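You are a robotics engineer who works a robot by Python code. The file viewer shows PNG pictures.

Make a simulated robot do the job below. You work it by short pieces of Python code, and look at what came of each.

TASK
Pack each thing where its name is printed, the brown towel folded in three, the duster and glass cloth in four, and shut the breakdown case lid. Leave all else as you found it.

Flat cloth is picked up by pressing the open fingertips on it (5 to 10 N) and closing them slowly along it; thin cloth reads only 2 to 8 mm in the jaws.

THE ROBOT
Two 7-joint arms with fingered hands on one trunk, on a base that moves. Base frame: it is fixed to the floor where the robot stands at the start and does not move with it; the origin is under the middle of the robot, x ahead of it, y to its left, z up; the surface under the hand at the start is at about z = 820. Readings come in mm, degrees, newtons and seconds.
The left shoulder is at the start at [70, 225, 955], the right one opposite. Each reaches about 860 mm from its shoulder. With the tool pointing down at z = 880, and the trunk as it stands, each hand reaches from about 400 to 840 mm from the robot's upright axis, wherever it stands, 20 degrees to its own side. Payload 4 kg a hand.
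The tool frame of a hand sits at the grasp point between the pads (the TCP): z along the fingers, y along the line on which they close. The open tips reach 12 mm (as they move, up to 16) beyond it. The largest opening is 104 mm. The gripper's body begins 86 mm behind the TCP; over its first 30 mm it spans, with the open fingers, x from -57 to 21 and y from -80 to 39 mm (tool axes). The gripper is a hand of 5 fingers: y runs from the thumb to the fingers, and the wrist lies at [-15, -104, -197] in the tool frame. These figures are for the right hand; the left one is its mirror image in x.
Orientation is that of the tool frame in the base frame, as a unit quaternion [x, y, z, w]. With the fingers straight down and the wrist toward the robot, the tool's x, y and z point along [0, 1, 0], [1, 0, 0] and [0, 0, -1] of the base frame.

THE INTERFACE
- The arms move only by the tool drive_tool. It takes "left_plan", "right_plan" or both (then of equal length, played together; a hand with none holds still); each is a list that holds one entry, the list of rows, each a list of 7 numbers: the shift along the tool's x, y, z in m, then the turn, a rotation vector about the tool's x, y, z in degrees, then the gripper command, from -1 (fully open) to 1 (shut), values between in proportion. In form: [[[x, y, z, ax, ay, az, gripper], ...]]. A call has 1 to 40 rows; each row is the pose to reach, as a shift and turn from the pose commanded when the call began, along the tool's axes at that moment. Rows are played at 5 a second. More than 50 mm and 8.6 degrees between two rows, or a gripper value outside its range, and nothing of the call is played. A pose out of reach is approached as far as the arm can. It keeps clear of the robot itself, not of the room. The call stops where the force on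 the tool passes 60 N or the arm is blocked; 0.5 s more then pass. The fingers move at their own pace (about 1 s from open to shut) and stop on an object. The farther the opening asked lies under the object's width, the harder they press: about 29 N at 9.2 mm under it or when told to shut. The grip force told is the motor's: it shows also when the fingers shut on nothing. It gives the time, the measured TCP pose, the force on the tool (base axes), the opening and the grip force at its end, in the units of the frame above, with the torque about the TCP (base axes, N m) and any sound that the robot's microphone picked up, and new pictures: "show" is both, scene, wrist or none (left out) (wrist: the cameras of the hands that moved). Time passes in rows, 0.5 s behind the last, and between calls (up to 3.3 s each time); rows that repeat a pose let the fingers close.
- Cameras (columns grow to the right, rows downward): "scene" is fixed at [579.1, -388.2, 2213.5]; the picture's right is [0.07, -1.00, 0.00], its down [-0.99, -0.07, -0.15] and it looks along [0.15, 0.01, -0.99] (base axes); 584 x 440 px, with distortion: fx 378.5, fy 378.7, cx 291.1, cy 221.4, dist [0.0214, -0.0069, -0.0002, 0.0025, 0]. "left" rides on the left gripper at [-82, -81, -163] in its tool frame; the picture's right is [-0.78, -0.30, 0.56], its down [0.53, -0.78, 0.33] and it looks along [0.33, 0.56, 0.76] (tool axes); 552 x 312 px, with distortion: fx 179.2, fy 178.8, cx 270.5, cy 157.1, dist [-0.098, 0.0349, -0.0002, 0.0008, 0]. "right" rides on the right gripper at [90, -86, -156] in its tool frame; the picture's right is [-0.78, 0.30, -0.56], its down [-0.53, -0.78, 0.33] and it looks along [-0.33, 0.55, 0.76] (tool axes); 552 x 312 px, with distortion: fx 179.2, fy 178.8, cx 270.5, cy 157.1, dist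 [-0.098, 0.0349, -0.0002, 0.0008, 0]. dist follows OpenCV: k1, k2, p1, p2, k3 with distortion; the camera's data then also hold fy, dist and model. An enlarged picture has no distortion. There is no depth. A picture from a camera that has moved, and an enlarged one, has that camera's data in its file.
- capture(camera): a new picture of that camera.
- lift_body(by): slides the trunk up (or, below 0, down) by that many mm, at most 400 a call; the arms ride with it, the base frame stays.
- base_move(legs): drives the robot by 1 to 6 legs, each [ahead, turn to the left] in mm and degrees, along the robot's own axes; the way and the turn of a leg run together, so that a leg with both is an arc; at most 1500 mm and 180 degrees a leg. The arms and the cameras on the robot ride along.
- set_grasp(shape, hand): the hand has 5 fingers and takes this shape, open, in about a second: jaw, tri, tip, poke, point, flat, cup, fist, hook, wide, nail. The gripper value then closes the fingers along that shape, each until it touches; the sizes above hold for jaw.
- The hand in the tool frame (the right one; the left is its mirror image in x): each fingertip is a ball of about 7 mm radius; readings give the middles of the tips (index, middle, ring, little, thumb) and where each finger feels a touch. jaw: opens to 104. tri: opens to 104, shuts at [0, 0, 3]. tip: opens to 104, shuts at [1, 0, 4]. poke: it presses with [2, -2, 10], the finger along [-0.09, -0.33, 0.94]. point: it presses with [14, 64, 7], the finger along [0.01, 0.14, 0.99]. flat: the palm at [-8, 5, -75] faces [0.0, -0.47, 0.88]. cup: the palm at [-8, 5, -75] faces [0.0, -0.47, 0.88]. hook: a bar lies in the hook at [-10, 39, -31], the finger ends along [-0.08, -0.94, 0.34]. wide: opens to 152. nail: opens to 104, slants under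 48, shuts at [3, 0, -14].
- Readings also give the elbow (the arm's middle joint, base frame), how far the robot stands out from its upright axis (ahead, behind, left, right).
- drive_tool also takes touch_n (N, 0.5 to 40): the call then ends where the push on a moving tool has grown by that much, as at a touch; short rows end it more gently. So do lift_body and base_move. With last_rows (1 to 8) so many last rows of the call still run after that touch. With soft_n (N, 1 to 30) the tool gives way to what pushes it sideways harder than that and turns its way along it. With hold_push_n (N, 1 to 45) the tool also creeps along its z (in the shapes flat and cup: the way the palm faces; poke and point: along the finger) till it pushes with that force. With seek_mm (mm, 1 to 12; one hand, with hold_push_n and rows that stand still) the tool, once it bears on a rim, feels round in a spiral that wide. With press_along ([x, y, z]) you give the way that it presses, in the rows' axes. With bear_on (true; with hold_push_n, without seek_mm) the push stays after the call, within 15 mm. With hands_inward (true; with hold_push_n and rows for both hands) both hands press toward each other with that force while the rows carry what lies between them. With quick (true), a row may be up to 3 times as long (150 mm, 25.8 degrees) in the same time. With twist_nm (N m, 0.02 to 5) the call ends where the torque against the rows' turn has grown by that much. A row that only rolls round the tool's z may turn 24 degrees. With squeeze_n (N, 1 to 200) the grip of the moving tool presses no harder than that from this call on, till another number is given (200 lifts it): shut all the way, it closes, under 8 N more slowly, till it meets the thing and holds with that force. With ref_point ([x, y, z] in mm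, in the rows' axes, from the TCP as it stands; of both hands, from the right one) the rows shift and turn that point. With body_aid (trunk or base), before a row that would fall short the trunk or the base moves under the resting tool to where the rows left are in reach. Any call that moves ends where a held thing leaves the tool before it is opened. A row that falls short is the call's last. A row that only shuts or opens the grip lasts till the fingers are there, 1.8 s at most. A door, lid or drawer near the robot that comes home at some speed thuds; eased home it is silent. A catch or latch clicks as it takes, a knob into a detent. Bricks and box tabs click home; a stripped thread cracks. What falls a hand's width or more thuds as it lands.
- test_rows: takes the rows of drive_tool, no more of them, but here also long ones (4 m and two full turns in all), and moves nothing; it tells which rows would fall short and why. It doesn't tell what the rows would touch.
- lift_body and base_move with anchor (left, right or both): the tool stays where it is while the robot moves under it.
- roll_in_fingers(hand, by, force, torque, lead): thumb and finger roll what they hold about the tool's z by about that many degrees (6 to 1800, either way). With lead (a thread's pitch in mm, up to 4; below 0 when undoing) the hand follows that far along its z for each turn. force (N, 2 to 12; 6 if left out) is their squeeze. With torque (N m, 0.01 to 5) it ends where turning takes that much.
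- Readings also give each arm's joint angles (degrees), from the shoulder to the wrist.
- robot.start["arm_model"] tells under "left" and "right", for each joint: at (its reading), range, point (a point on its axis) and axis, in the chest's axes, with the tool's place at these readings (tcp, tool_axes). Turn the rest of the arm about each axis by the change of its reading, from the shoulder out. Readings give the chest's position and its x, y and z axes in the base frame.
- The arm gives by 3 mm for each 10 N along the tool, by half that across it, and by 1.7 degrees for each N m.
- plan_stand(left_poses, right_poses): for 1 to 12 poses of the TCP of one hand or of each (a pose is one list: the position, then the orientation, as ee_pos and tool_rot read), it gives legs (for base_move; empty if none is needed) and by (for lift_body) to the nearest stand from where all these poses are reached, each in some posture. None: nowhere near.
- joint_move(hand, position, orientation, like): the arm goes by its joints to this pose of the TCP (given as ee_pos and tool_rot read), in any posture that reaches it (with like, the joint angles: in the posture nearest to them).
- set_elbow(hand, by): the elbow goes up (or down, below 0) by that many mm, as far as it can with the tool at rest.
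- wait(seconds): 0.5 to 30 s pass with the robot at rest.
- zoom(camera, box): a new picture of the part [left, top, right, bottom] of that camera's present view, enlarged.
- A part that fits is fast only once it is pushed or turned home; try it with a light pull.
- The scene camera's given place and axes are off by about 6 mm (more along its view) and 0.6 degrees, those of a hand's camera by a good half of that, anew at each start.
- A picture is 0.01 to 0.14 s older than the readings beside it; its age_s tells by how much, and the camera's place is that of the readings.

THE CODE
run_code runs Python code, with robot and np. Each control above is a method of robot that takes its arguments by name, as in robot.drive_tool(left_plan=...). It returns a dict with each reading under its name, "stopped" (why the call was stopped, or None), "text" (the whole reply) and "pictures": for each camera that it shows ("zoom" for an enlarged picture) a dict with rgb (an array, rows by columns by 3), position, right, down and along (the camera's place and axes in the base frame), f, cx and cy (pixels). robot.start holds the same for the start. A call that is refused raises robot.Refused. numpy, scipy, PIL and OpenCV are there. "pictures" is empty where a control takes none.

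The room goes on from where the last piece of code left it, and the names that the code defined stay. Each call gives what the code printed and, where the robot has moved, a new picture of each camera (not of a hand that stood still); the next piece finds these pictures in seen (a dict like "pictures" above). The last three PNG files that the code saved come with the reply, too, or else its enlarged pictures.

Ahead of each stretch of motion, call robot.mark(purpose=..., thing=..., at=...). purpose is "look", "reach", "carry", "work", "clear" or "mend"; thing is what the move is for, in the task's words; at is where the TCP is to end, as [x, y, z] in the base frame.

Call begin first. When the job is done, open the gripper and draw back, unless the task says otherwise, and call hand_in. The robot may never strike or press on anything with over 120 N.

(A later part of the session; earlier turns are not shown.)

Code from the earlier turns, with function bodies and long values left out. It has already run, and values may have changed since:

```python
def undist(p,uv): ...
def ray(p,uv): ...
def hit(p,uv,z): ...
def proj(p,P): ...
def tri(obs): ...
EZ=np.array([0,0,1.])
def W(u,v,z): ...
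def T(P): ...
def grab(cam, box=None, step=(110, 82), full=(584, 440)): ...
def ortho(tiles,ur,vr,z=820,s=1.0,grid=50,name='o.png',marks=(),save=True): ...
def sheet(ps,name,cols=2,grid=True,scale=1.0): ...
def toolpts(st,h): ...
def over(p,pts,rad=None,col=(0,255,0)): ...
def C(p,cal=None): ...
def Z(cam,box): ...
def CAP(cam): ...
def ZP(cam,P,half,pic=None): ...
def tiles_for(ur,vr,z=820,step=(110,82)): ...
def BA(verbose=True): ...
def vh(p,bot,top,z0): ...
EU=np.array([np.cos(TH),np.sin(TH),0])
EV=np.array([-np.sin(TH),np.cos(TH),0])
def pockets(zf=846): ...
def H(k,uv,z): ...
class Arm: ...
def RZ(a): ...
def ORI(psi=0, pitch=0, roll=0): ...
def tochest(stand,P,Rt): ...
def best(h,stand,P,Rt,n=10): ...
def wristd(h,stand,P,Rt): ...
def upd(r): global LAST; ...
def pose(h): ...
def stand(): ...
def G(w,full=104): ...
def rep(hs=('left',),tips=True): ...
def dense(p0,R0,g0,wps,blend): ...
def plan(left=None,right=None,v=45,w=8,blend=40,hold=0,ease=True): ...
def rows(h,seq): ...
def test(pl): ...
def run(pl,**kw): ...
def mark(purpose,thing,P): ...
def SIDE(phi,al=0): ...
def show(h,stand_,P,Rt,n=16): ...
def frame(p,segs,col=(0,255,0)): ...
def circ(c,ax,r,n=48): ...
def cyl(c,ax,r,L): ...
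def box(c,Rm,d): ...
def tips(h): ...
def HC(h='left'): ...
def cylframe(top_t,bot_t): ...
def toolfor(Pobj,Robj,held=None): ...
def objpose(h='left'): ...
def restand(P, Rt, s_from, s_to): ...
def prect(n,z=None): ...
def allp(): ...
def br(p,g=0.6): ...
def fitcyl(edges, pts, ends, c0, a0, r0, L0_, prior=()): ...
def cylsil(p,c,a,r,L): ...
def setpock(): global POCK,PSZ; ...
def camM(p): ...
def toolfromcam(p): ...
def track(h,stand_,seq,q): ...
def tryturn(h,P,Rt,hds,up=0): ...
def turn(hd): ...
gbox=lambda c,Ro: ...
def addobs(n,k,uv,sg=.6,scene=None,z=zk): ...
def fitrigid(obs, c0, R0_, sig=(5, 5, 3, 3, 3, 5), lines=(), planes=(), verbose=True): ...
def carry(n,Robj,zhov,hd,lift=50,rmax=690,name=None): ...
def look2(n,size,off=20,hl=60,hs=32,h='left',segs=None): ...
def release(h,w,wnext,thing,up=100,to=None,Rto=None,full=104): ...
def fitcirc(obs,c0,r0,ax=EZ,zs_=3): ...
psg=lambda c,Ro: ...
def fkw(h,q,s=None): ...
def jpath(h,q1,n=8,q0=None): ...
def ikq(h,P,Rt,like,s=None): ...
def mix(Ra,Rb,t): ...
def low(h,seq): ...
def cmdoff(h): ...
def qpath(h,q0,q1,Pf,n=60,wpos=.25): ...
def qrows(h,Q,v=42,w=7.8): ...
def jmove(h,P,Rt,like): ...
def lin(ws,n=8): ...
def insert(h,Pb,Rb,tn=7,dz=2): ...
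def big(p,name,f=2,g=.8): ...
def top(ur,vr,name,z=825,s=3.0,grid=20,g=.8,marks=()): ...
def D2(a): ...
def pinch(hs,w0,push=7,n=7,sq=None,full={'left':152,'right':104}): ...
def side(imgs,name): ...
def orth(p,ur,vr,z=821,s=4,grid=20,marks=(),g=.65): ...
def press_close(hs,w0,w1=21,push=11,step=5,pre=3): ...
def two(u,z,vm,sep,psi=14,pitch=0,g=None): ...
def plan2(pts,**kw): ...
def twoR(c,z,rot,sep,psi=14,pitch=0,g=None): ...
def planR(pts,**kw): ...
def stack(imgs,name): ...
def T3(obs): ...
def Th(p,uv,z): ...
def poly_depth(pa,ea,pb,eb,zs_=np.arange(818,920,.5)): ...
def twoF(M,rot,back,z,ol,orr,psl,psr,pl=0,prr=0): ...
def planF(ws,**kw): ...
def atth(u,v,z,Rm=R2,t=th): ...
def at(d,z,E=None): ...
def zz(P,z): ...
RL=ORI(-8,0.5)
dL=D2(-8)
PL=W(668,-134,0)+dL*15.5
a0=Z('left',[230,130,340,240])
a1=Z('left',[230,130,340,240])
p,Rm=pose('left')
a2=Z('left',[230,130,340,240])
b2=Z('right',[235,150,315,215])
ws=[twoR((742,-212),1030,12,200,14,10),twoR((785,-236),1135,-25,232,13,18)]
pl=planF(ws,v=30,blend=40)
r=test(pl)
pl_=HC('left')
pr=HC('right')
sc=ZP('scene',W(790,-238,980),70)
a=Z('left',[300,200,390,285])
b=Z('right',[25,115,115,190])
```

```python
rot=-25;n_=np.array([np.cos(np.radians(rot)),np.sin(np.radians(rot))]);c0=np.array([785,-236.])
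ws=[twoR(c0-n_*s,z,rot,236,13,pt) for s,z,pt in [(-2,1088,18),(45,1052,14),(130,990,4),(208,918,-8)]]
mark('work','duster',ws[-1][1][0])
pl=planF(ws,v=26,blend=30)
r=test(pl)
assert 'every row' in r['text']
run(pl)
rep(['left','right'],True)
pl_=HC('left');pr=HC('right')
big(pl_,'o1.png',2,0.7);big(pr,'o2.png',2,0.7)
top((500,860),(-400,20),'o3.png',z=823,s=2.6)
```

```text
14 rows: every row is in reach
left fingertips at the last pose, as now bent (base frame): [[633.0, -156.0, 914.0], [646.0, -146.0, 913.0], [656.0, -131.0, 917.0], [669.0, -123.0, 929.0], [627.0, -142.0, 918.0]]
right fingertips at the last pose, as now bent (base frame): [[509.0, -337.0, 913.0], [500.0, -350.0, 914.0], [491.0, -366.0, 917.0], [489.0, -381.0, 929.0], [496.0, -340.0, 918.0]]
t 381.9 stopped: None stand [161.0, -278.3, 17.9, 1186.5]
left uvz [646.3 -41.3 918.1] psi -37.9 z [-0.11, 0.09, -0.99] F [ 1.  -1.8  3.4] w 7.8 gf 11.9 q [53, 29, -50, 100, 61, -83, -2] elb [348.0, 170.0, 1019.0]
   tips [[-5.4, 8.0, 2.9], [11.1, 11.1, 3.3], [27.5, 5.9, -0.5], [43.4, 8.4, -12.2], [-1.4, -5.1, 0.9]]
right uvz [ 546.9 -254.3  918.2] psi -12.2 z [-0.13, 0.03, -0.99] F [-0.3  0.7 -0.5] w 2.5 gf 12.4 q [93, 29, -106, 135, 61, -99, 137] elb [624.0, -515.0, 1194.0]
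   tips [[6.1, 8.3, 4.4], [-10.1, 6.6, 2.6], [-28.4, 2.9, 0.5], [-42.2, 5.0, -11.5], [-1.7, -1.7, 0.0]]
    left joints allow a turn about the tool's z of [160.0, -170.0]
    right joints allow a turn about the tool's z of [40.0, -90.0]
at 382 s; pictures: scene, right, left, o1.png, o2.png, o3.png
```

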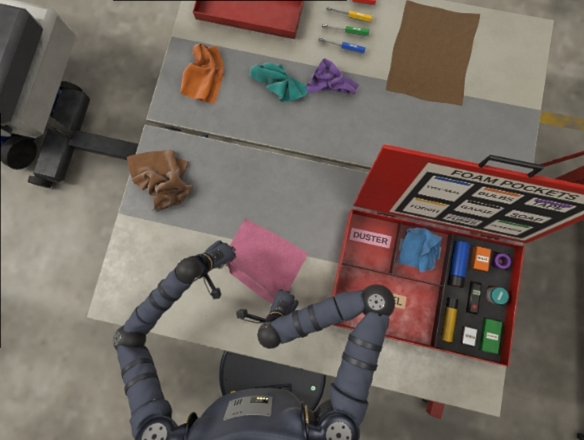

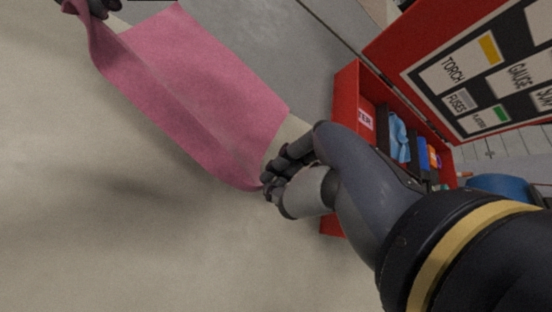

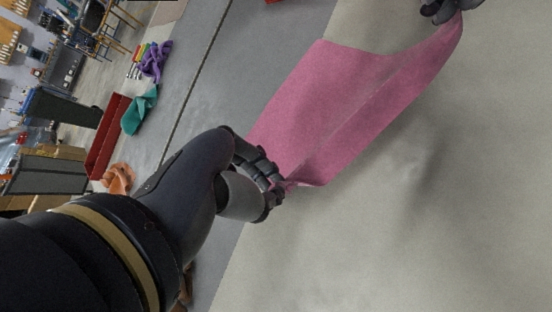

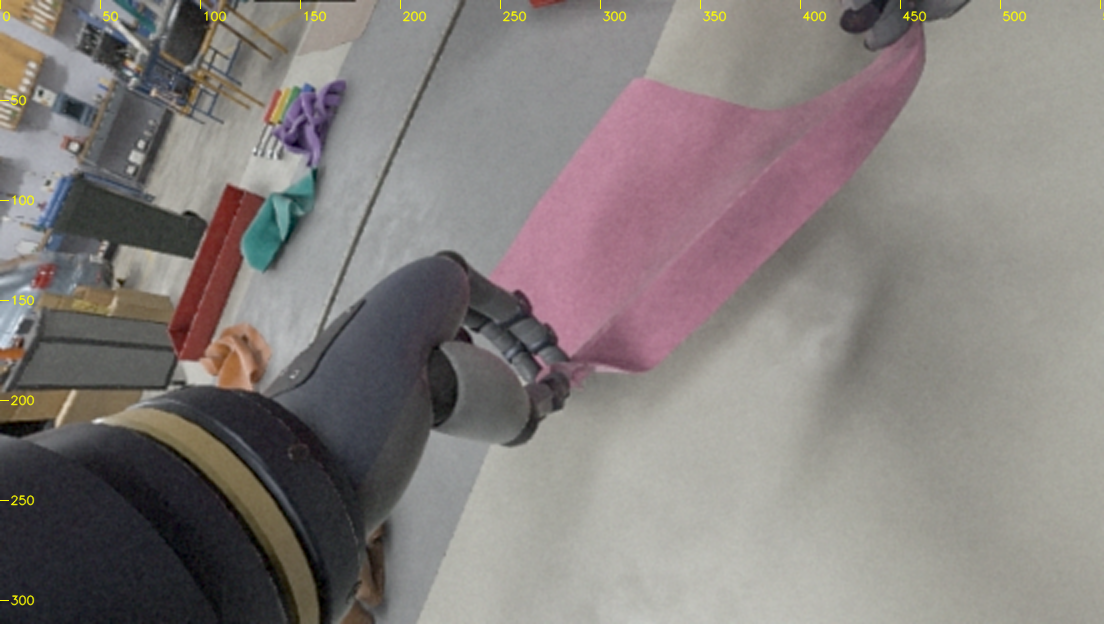

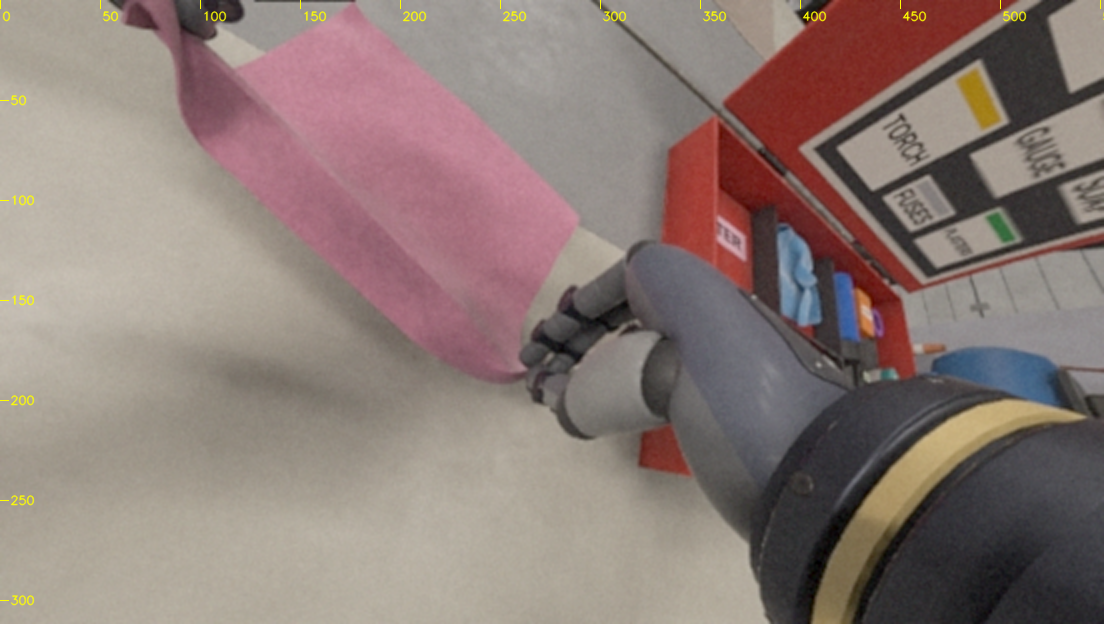

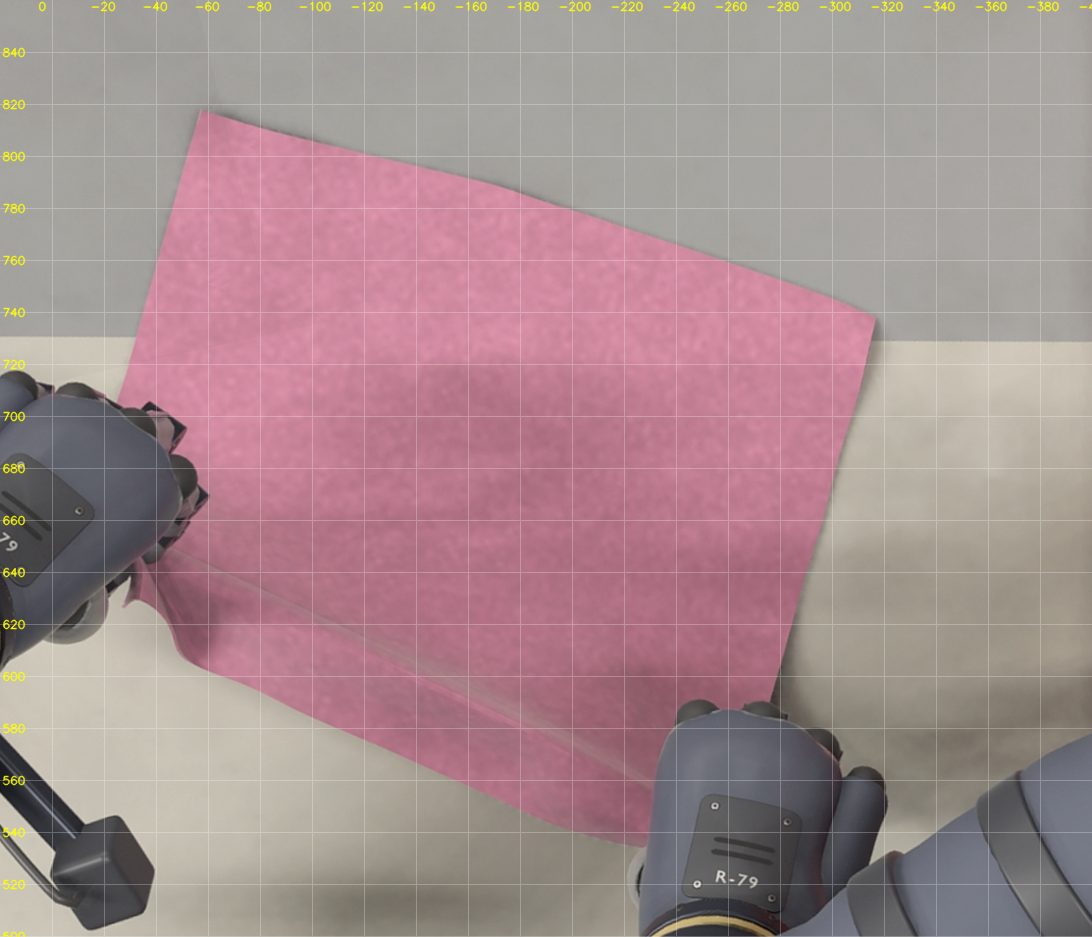

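```python
M=(777.5,-187.5);rot=-17.4
ws=[twoF(M,rot,(135,142),(908,926),104,128,-13,13,-10,-10),twoF(M,rot,(86,76),(888,902),105,127,-13,13,-18,-18),twoF(M,rot,(45,24),(851,851),105,126,-13,13,-25,-25)]
mark('work','duster',ws[-1][1][0])
pl=planF(ws,v=22,blend=25)
r=test(pl)
assert 'every row' in r['text']
run(pl)
rep(['left','right'],True)
pl_=HC('left');pr=HC('right')
big(pl_,'o1.png',2,0.7);big(pr,'o2.png',2,0.7)
top((560,860),(-400,20),'o3.png',z=825,s=2.6)
```

```text
11 rows: every row is in reach
left fingertips at the last pose, as now bent (base frame): [[746.0, -206.0, 844.0], [758.0, -194.0, 843.0], [766.0, -179.0, 848.0], [781.0, -172.0, 858.0], [740.0, -195.0, 852.0]]
right fingertips at the last pose, as now bent (base frame): [[667.0, -408.0, 843.0], [661.0, -423.0, 846.0], [655.0, -440.0, 849.0], [658.0, -455.0, 860.0], [657.0, -414.0, 852.0]]
t 384.6 stopped: None stand [161.1, -278.3, 17.9, 1184.9]
left uvz [766.4 -73.9 851.5] psi -30.4 z [-0.37, 0.22, -0.91] F [ 1.6 -1.6  0.7] w 7.8 gf 11.8 q [70, -2, -62, 40, 58, -80, -13] elb [464.0, 25.0, 1079.0]
   tips [[-5.4, 8.0, 2.9], [11.1, 11.1, 3.3], [27.5, 5.9, -0.5], [43.4, 8.4, -12.2], [-1.4, -5.1, 0.9]]
right uvz [ 717.1 -299.7  850.9] psi -4.4 z [-0.43, 0.03, -0.9] F [-1.7  0.9  0.5] w 2.5 gf 11.9 q [89, 42, -108, 98, 74, -70, 82] elb [605.0, -590.0, 1174.0]
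   tips [[6.1, 8.3, 4.4], [-10.1, 6.6, 2.6], [-28.4, 2.9, 0.5], [-42.2, 5.0, -11.5], [-1.7, -1.7, 0.0]]
    left joints allow a turn about the tool's z of [10.0, -80.0]
    right joints allow a turn about the tool's z of [120.0, -150.0]
at 385 s; pictures: scene, right, left, o1.png, o2.png, o3.png
```

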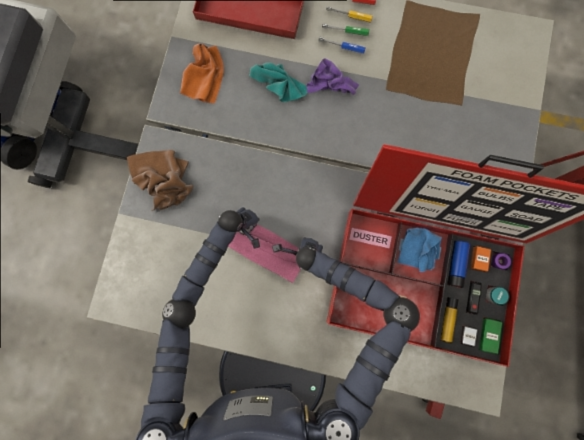

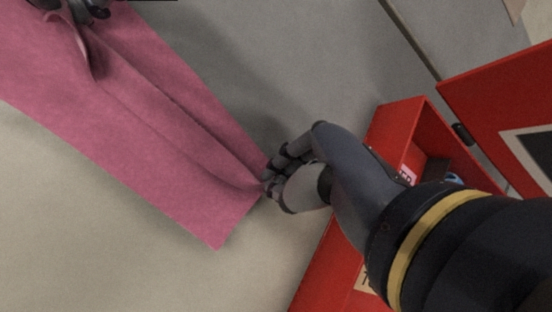

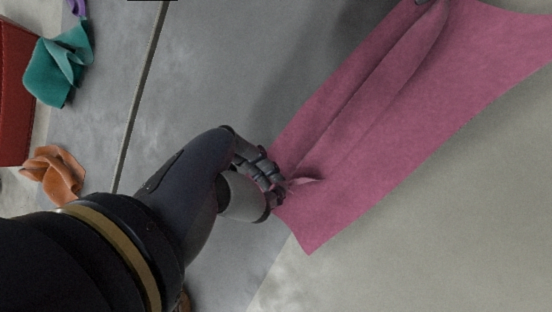

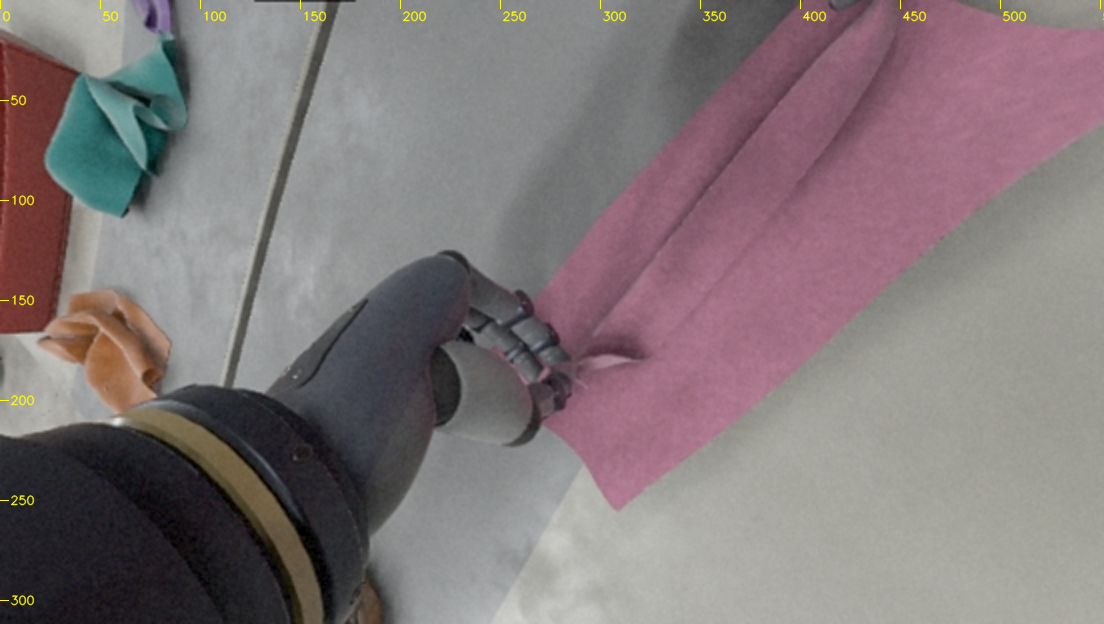

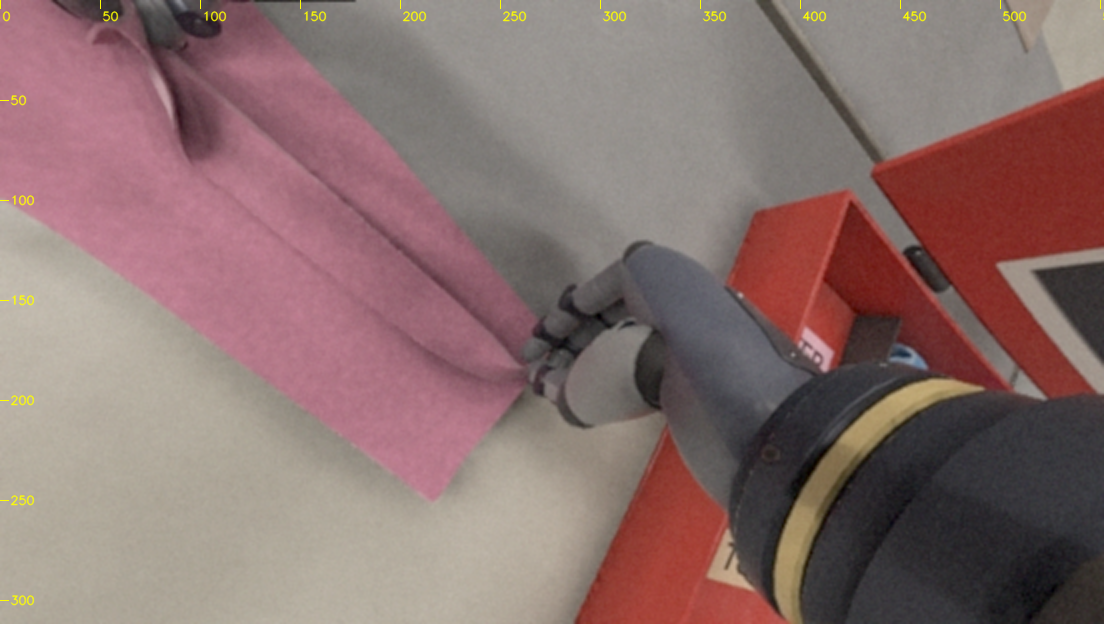

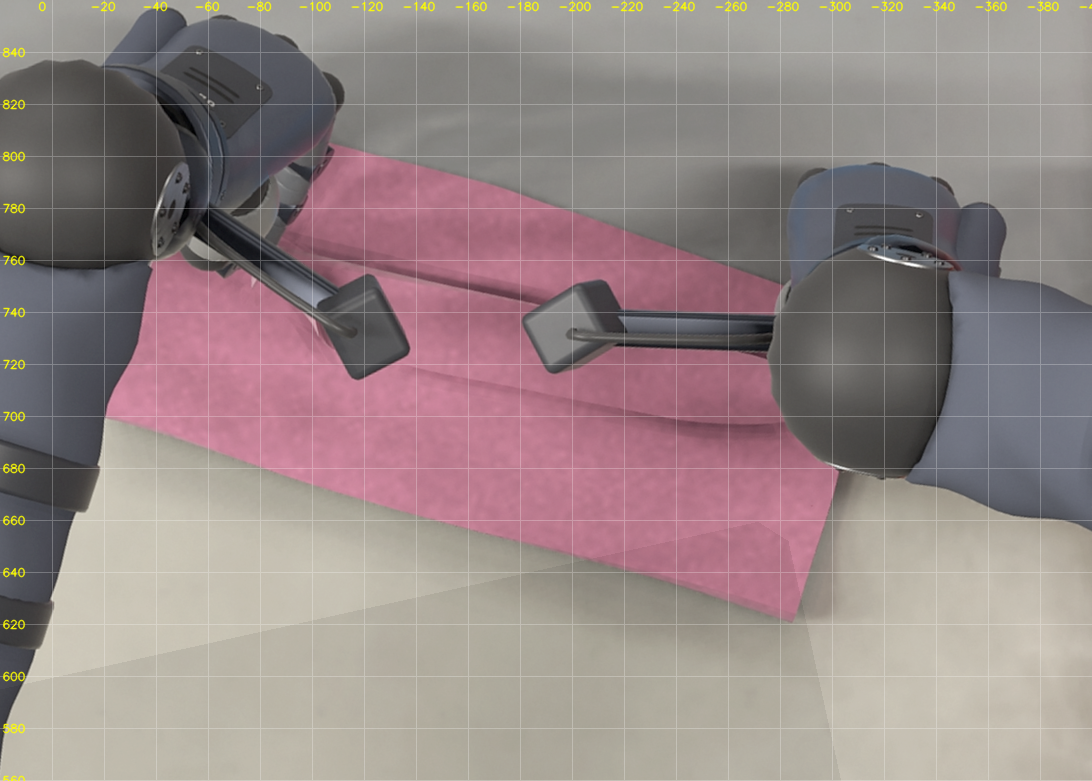

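```python
seq=[(45,25,852,-24,16),(45,26,853,-21,28),(44,26,854,-16,38),(43,25,854,-12,42)]
pl={'left':[],'right':[]}
for bl,br_,z,pt,w in seq:
    L,Rr=twoF(M,rot,(bl,br_),z,105,126,-13,13,pt,pt)
    pl['left'].append((L[0],L[1],G(w,152)));pl['right'].append((Rr[0],Rr[1],G(w)))
mark('work','duster',pl['right'][-1][0])
run(pl)
rep(['left','right'],True)
pl_=HC('left');pr=HC('right')
big(pl_,'o1.png',2,0.7);big(pr,'o2.png',2,0.7)
top((560,860),(-400,20),'o3.png',z=825,s=2.6)
```

```text
t 385.9 stopped: None stand [161.0, -278.4, 17.9, 1184.9]
left uvz [767.9 -74.6 853.4] psi -30.5 z [-0.18, 0.1, -0.98] F [ 0.8 -1.3  2.8] w 38.4 gf 0.0 q [63, 8, -58, 59, 56, -72, -8] elb [431.0, 77.0, 1043.0]
   tips [[-5.8, 28.2, 4.2], [10.5, 27.8, 4.5], [27.5, 28.5, 0.6], [42.6, 29.7, -12.5], [0.6, -29.0, 2.7]]
right uvz [ 715.9 -301.3  853.9] psi -4.3 z [-0.21, 0.02, -0.98] F [-0.   0.9 -0.6] w 38.8 gf 0.0 q [89, 44, -110, 108, 56, -71, 97] elb [601.0, -599.0, 1175.0]
   tips [[6.4, 28.2, 4.0], [-10.2, 28.2, 4.4], [-28.1, 27.9, -0.1], [-42.9, 30.3, -11.4], [-0.2, -29.3, 3.0]]
    left joints allow a turn about the tool's z of [40.0, -100.0]
    right joints allow a turn about the tool's z of [110.0, -220.0]
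at 386 s; pictures: scene, right, left, o1.png, o2.png, o3.png
```

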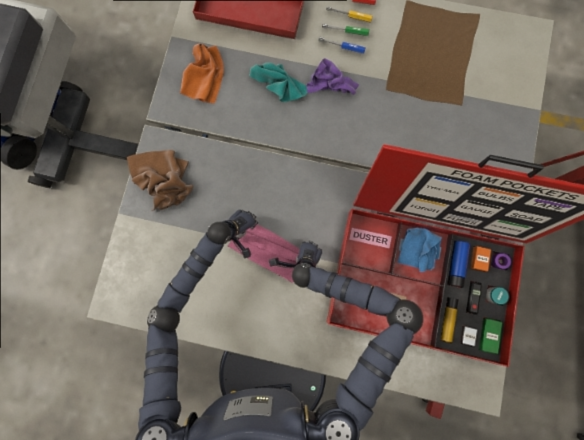

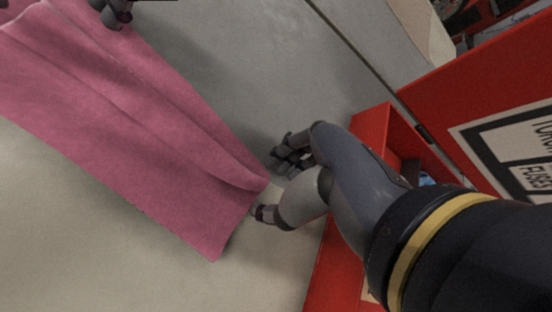

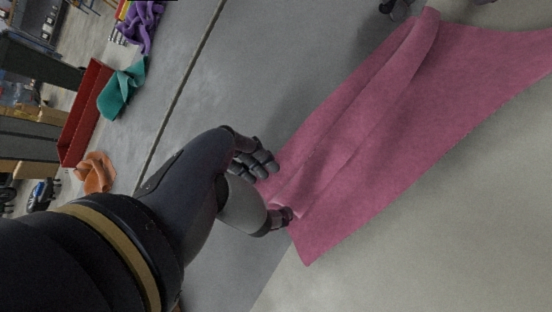

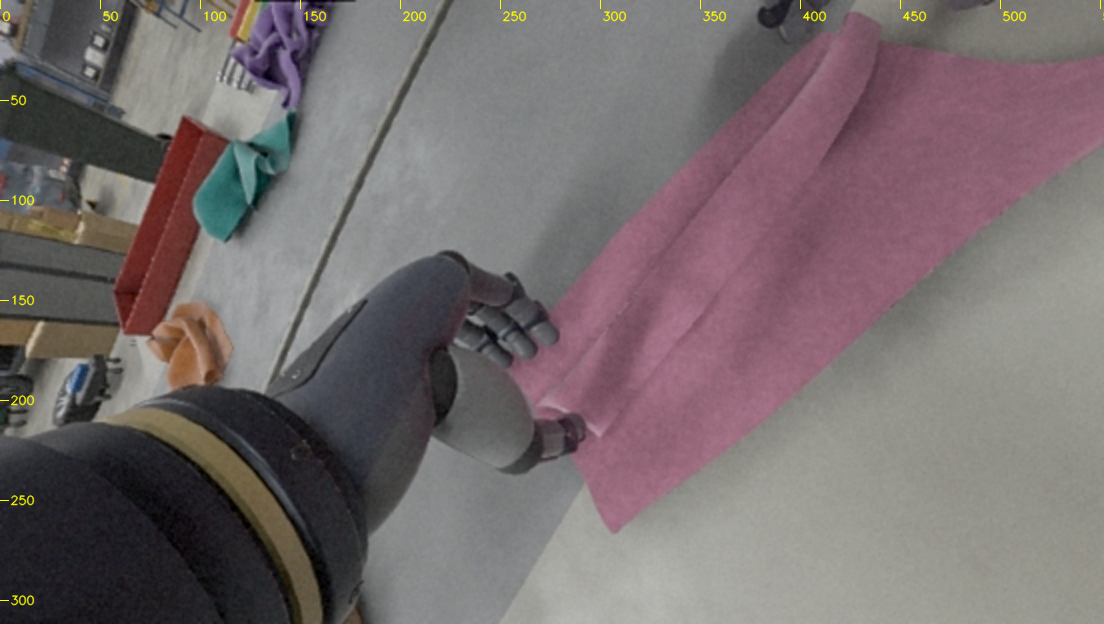

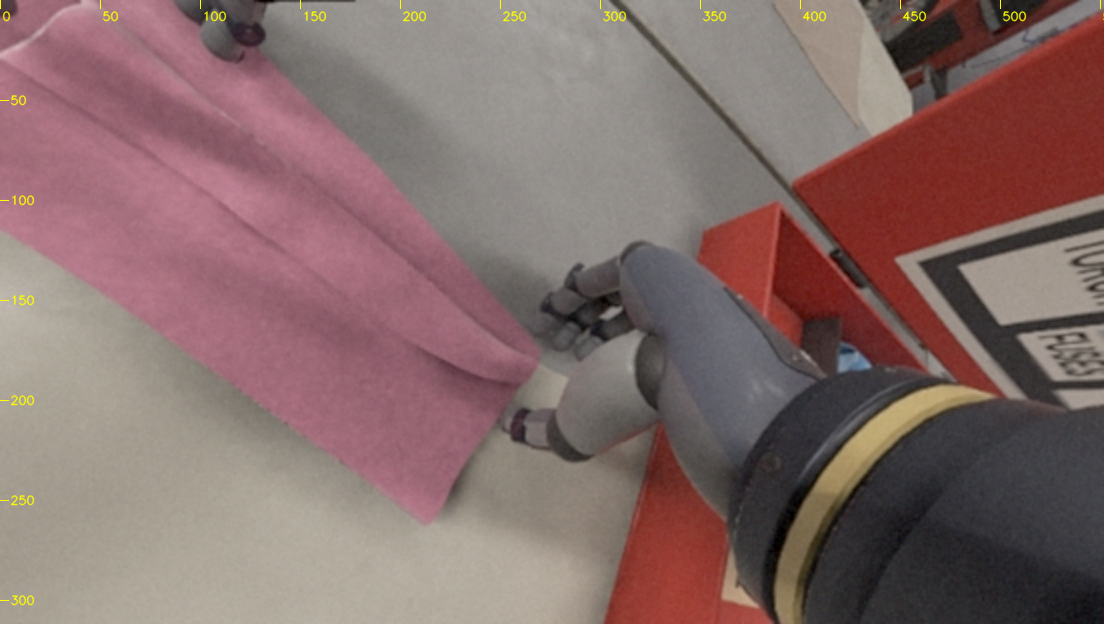

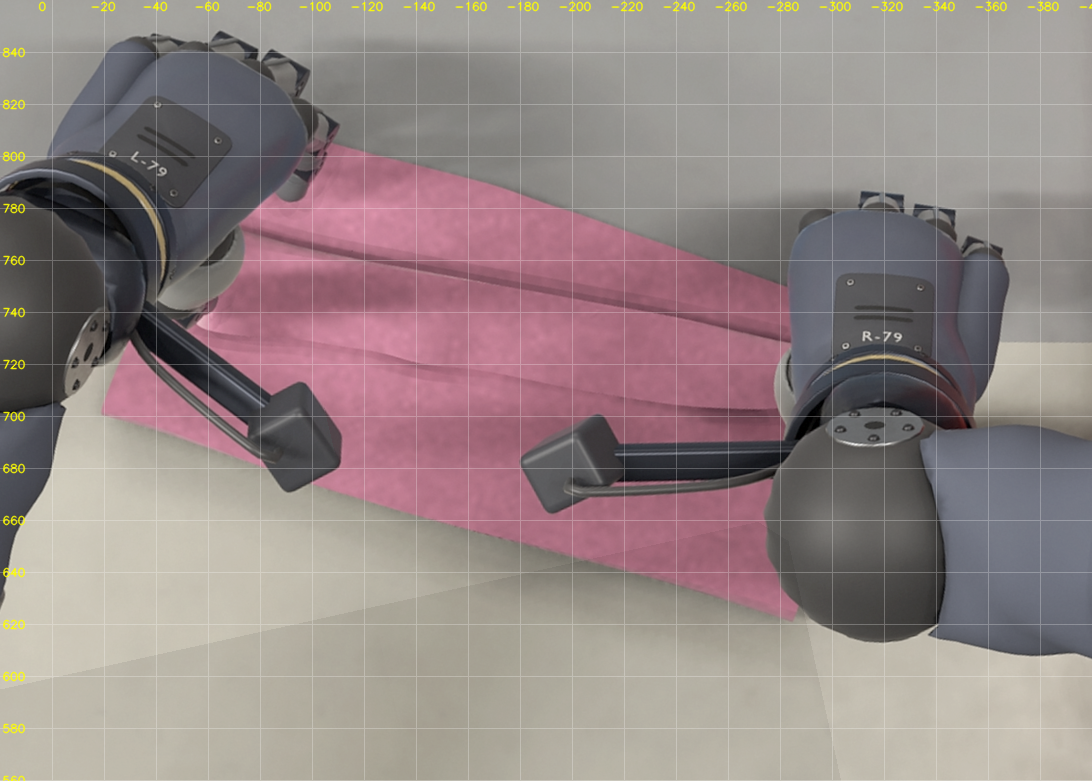

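```python
a=Z('left',[250,175,330,240]);b=Z('right',[0,0,90,70]);c=Z('left',[385,0,465,60]);d=Z('right',[205,145,295,220])
sheet([a,b,c,d],'o1.png',cols=2)
big(a,'o2.png',2,0.7);big(d,'o3.png',2,0.7)
```

```text
at 386 s; pictures: o1.png, o2.png, o3.png
```

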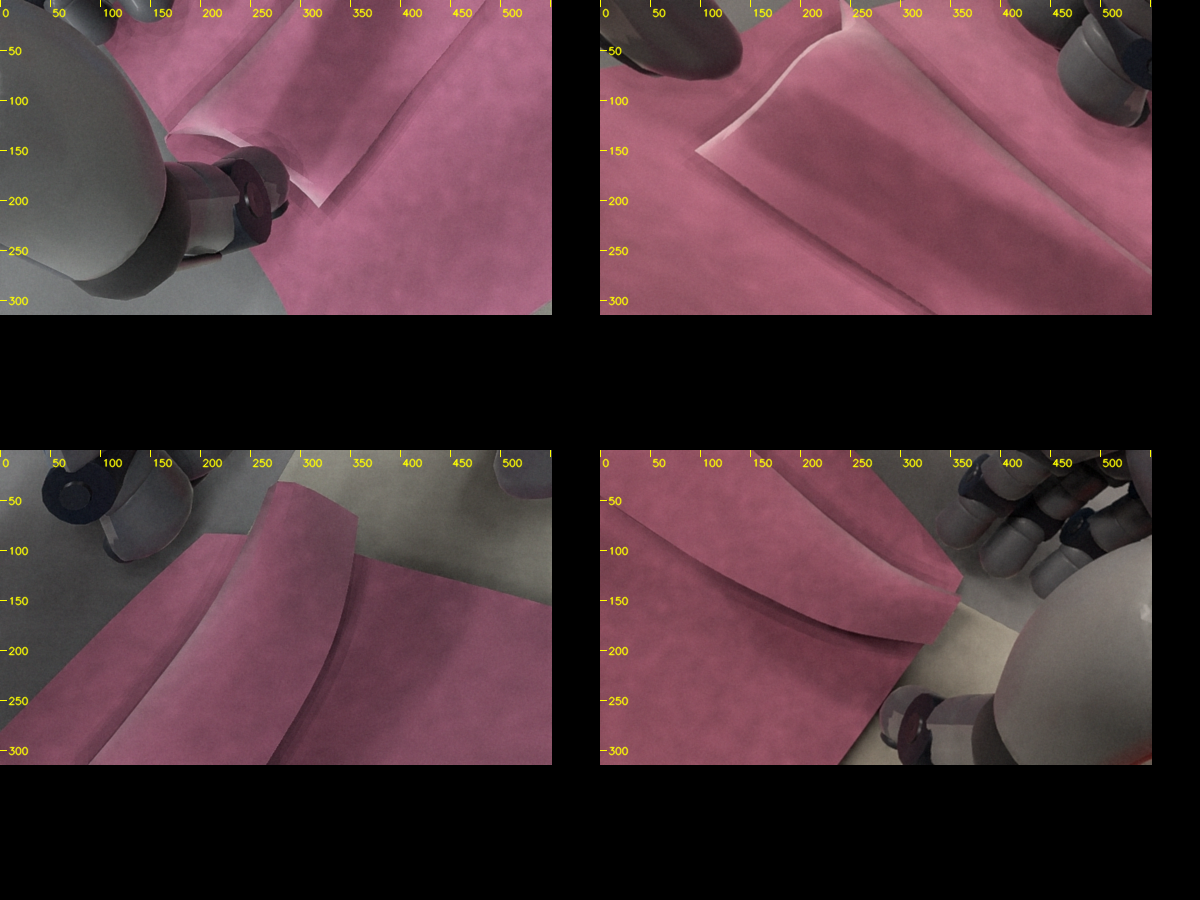

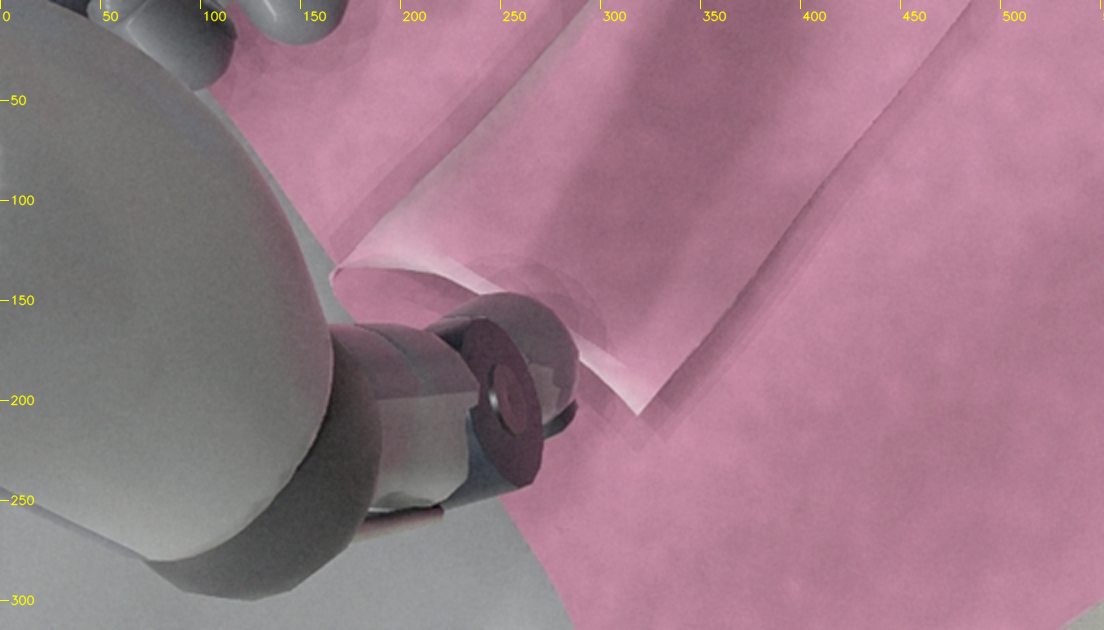

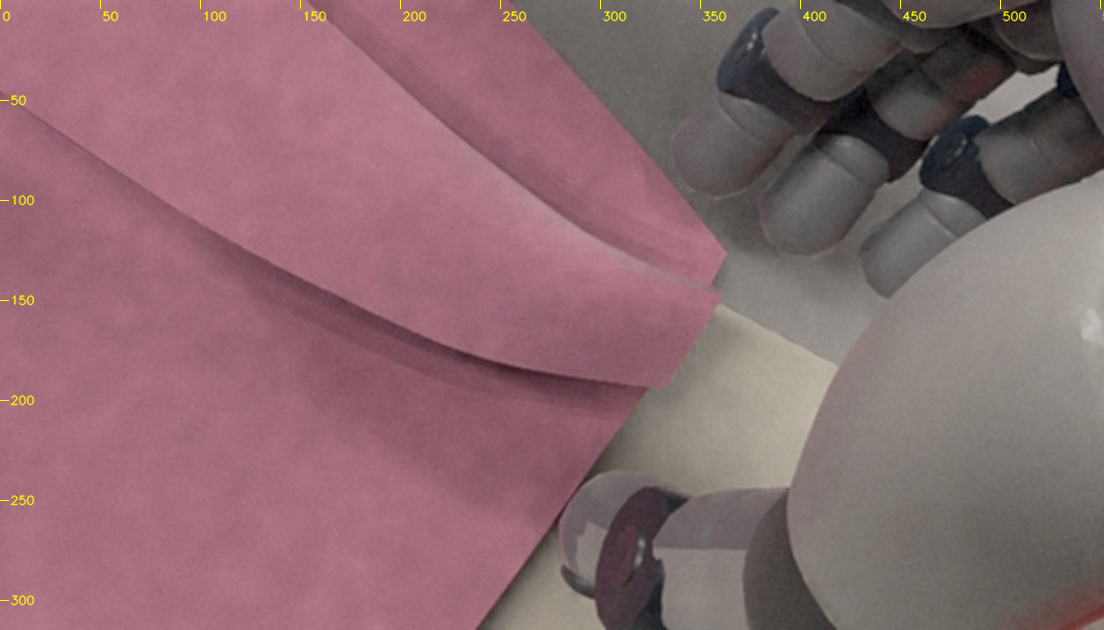

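```python
print('L tip',T3([(a,(319,206)),(b,(96,151))]))
print('L fold top',T3([(a,(190,131)),(b,(243,30))]))
print('R tip',T3([(c,(358,67)),(d,(333,194))]))
print('R fold',T3([(c,(278,32)),(d,(360,148))]))
print('R bottom corner',T3([(c,(205,84)),(d,(363,127))]))
ea=[(333,194),(300,190),(250,182),(200,164),(150,143),(100,115),(50,80)]
eb=[(358,67),(356,100),(350,150),(337,200),(312,250),(268,313)]
poly_depth(d,ea,c,eb,np.arange(818,870,.5))
ea=[(319,206),(350,167),(380,130),(420,83),(460,33)]
eb=[(96,151),(150,190),(200,224),(260,265),(335,312)]
poly_depth(a,ea,b,eb,np.arange(818,870,.5))
```

```text
L tip (array([734. , -58.5, 833. ]), array([0.5, 0.5]))
L fold top (array([773.7, -52.3, 828.4]), array([1., 1.]))
R tip (array([ 711.1, -310.1,  832.4]), array([0.5, 0.5]))
R fold (array([ 725.4, -309.1,  840.6]), array([0.7, 0.7]))
R bottom corner (array([ 737.3, -317. ,  820.6]), array([0.5, 0.5]))
(333, 194) [ 711.1 -311.3  829.5] 0.3
(300, 190) [ 707.5 -299.8  832. ] 0.5
(250, 182) [ 703.2 -284.2  833.5] 0.1
(200, 164) [ 704.  -273.2  818. ] 0.9
(150, 143) [ 700.1 -252.9  841.5] 16.4
(100, 115) [ 697.7 -236.1  865. ] 24.3
(50, 80) [ 699.2 -223.6  869.5] 74.4
(319, 206) [734.5 -58.8 833.5] 6.0
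(350, 167) [736.  -66.8 818. ] 7.4
(380, 130) [734.1 -79.1 818. ] 6.0
(420, 83) [728.8 -96.2 831. ] 2.3
(460, 33) [ 721.6 -112.5  858. ] 3.8
at 386 s; pictures: none, as the robot has not moved
```

```python
RL=ORI(-52,25);thL=np.array([0.3,-28.5,2.9])
RR=ORI(-2,14);thR=np.array([-0.2,-29,3.0])
mark('mend','duster',atth(746,-68,832,RL,thL))
pl=plan(left=[(atth(745,-30,862,ORI(-42,8),thL),ORI(-42,8),G(40,152)),(atth(750,-30,840,RL,thL),RL,G(40,152)),(atth(750,-36,831.5,RL,thL),RL,G(40,152)),(atth(746.5,-68,832,RL,thL),RL,G(40,152))],
        right=[(atth(680,-292,858,ORI(-3,0),thR),ORI(-3,0),G(42)),(atth(672,-282,845,RR,thR),RR,G(42)),(atth(672,-282,834,RR,thR),RR,G(42)),(atth(672,-282,829.5,RR,thR),RR,G(42))],v=[25,20,10,9],blend=4)
r=test(pl)
assert 'every row' in r['text']
run(pl)
rep(['left','right'],True)
a=Z('left',[235,140,365,260]);pr=HC('right')
big(a,'o1.png',2,0.7);big(pr,'o2.png',2,0.7)
```

```text
12 rows: every row is in reach
left fingertips at the last pose, as now bent (base frame): [[745.0, -236.0, 855.0], [760.0, -228.0, 855.0], [773.0, -220.0, 859.0], [785.0, -208.0, 870.0], [725.0, -188.0, 832.0]]
right fingertips at the last pose, as now bent (base frame): [[673.0, -391.0, 842.0], [670.0, -408.0, 842.0], [666.0, -424.0, 846.0], [662.0, -439.0, 858.0], [618.0, -386.0, 829.0]]
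t 389.3 stopped: None stand [160.6, -278.4, 17.9, 1185.3]
left uvz [761.3 -87.4 845.9] psi -51.8 z [0.26, -0.33, -0.91] F [ 1.8 -0.7  4.9] w 39.7 gf 0.1 q [44, 17, -42, 67, 86, -52, -56] elb [356.0, 107.0, 967.0]
   tips [[-6.0, 27.1, 4.6], [11.0, 27.5, 3.5], [26.5, 27.9, -0.7], [42.6, 29.7, -12.5], [-0.2, -28.2, 3.0]]
right uvz [ 699.1 -282.2  840.5] psi -1.9 z [0.24, -0.01, -0.97] F [-0.5 -0.4  4.8] w 41.9 gf 0.0 q [83, 37, -118, 119, 20, -88, 120] elb [610.0, -565.0, 1143.0]
   tips [[6.4, 28.2, 4.0], [-10.2, 28.2, 4.4], [-28.1, 27.9, -0.1], [-42.9, 30.3, -11.4], [-0.2, -29.3, 3.0]]
    left joints allow a turn about the tool's z of [60.0, -120.0]
    right joints allow a turn about the tool's z of [70.0, -80.0]
at 389 s; pictures: scene, right, left, o1.png, o2.png
```

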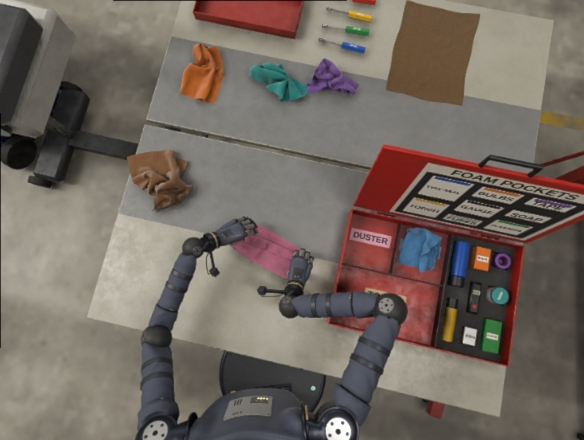

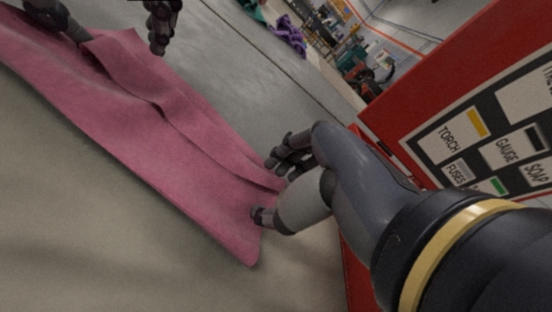

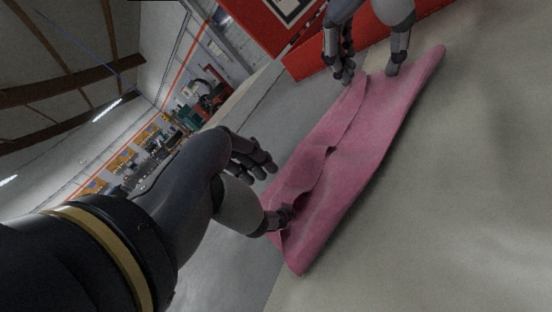

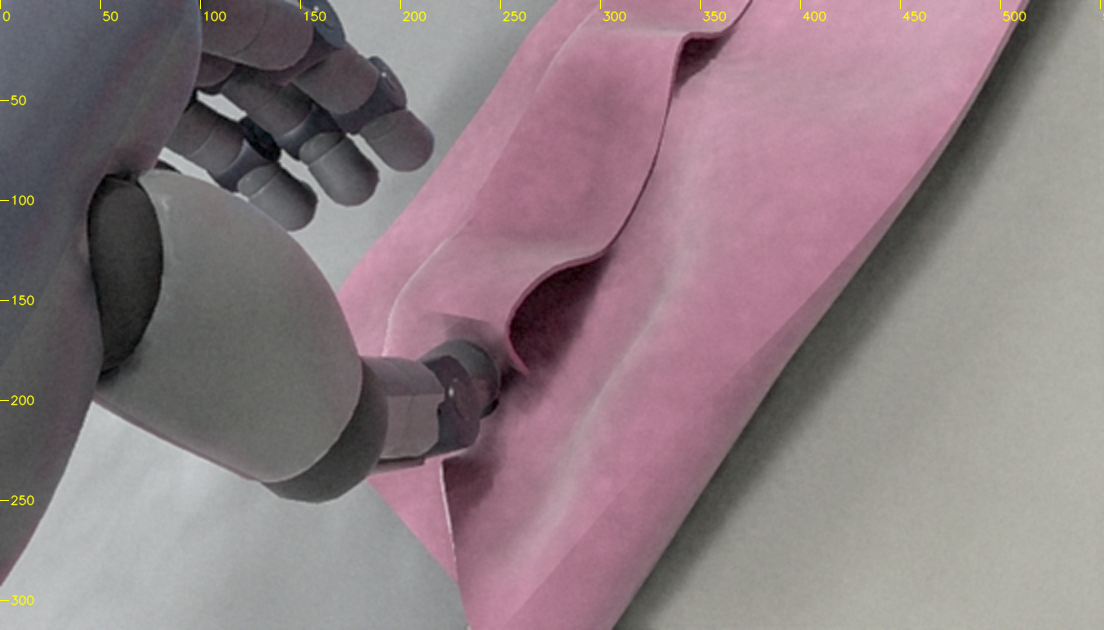

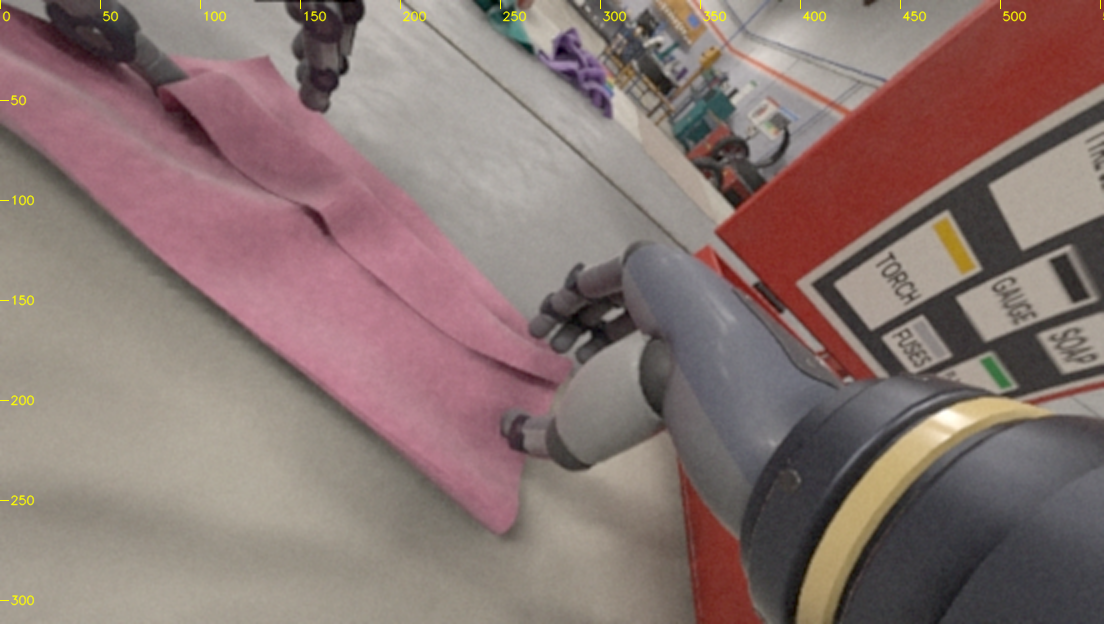

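```python
pl={'left':[]}
for w,dz in [(30,0),(20,0.5),(10,1),(0,2),(0,2)]:
    t=np.array([0.3,-8.5-w/2,2.9]);pl['left'].append((atth(746.5,-68,832+dz,RL,t),RL,G(w,152)))
P1=pl['left'][-1][0]
pl['left']+=[(P1+EZ*8,RL,1.0),(P1+EZ*20+EV*4+EU*3,RL,1.0),(P1+EZ*30+EV*9+EU*10,RL,1.0)]
mark('mend','duster',pl['left'][-1][0])
run(pl,squeeze_n=12)
rep(['left'],True)
a=Z('left',[235,120,385,260]);b=Z('right',[20,0,200,130])
big(a,'o1.png',2,0.7);big(b,'o2.png',2,0.7)
```

```text
t 391.4 stopped: None stand [160.7, -278.4, 17.9, 1184.7]
left uvz [760.1 -63.8 870.9] psi -52.3 z [0.26, -0.33, -0.91] F [ 1.2 -2.2  3.9] w 0.0 gf 11.6 q [47, 20, -41, 69, 88, -55, -56] elb [356.0, 124.0, 979.0]
   tips [[-6.6, 3.8, 3.9], [12.4, 3.9, 6.6], [27.1, 0.2, 0.1], [41.4, 2.0, -12.8], [-0.1, -10.7, 3.8]]
    left joints allow a turn about the tool's z of [60.0, -160.0]
at 392 s; pictures: scene, left, o1.png, o2.png
```

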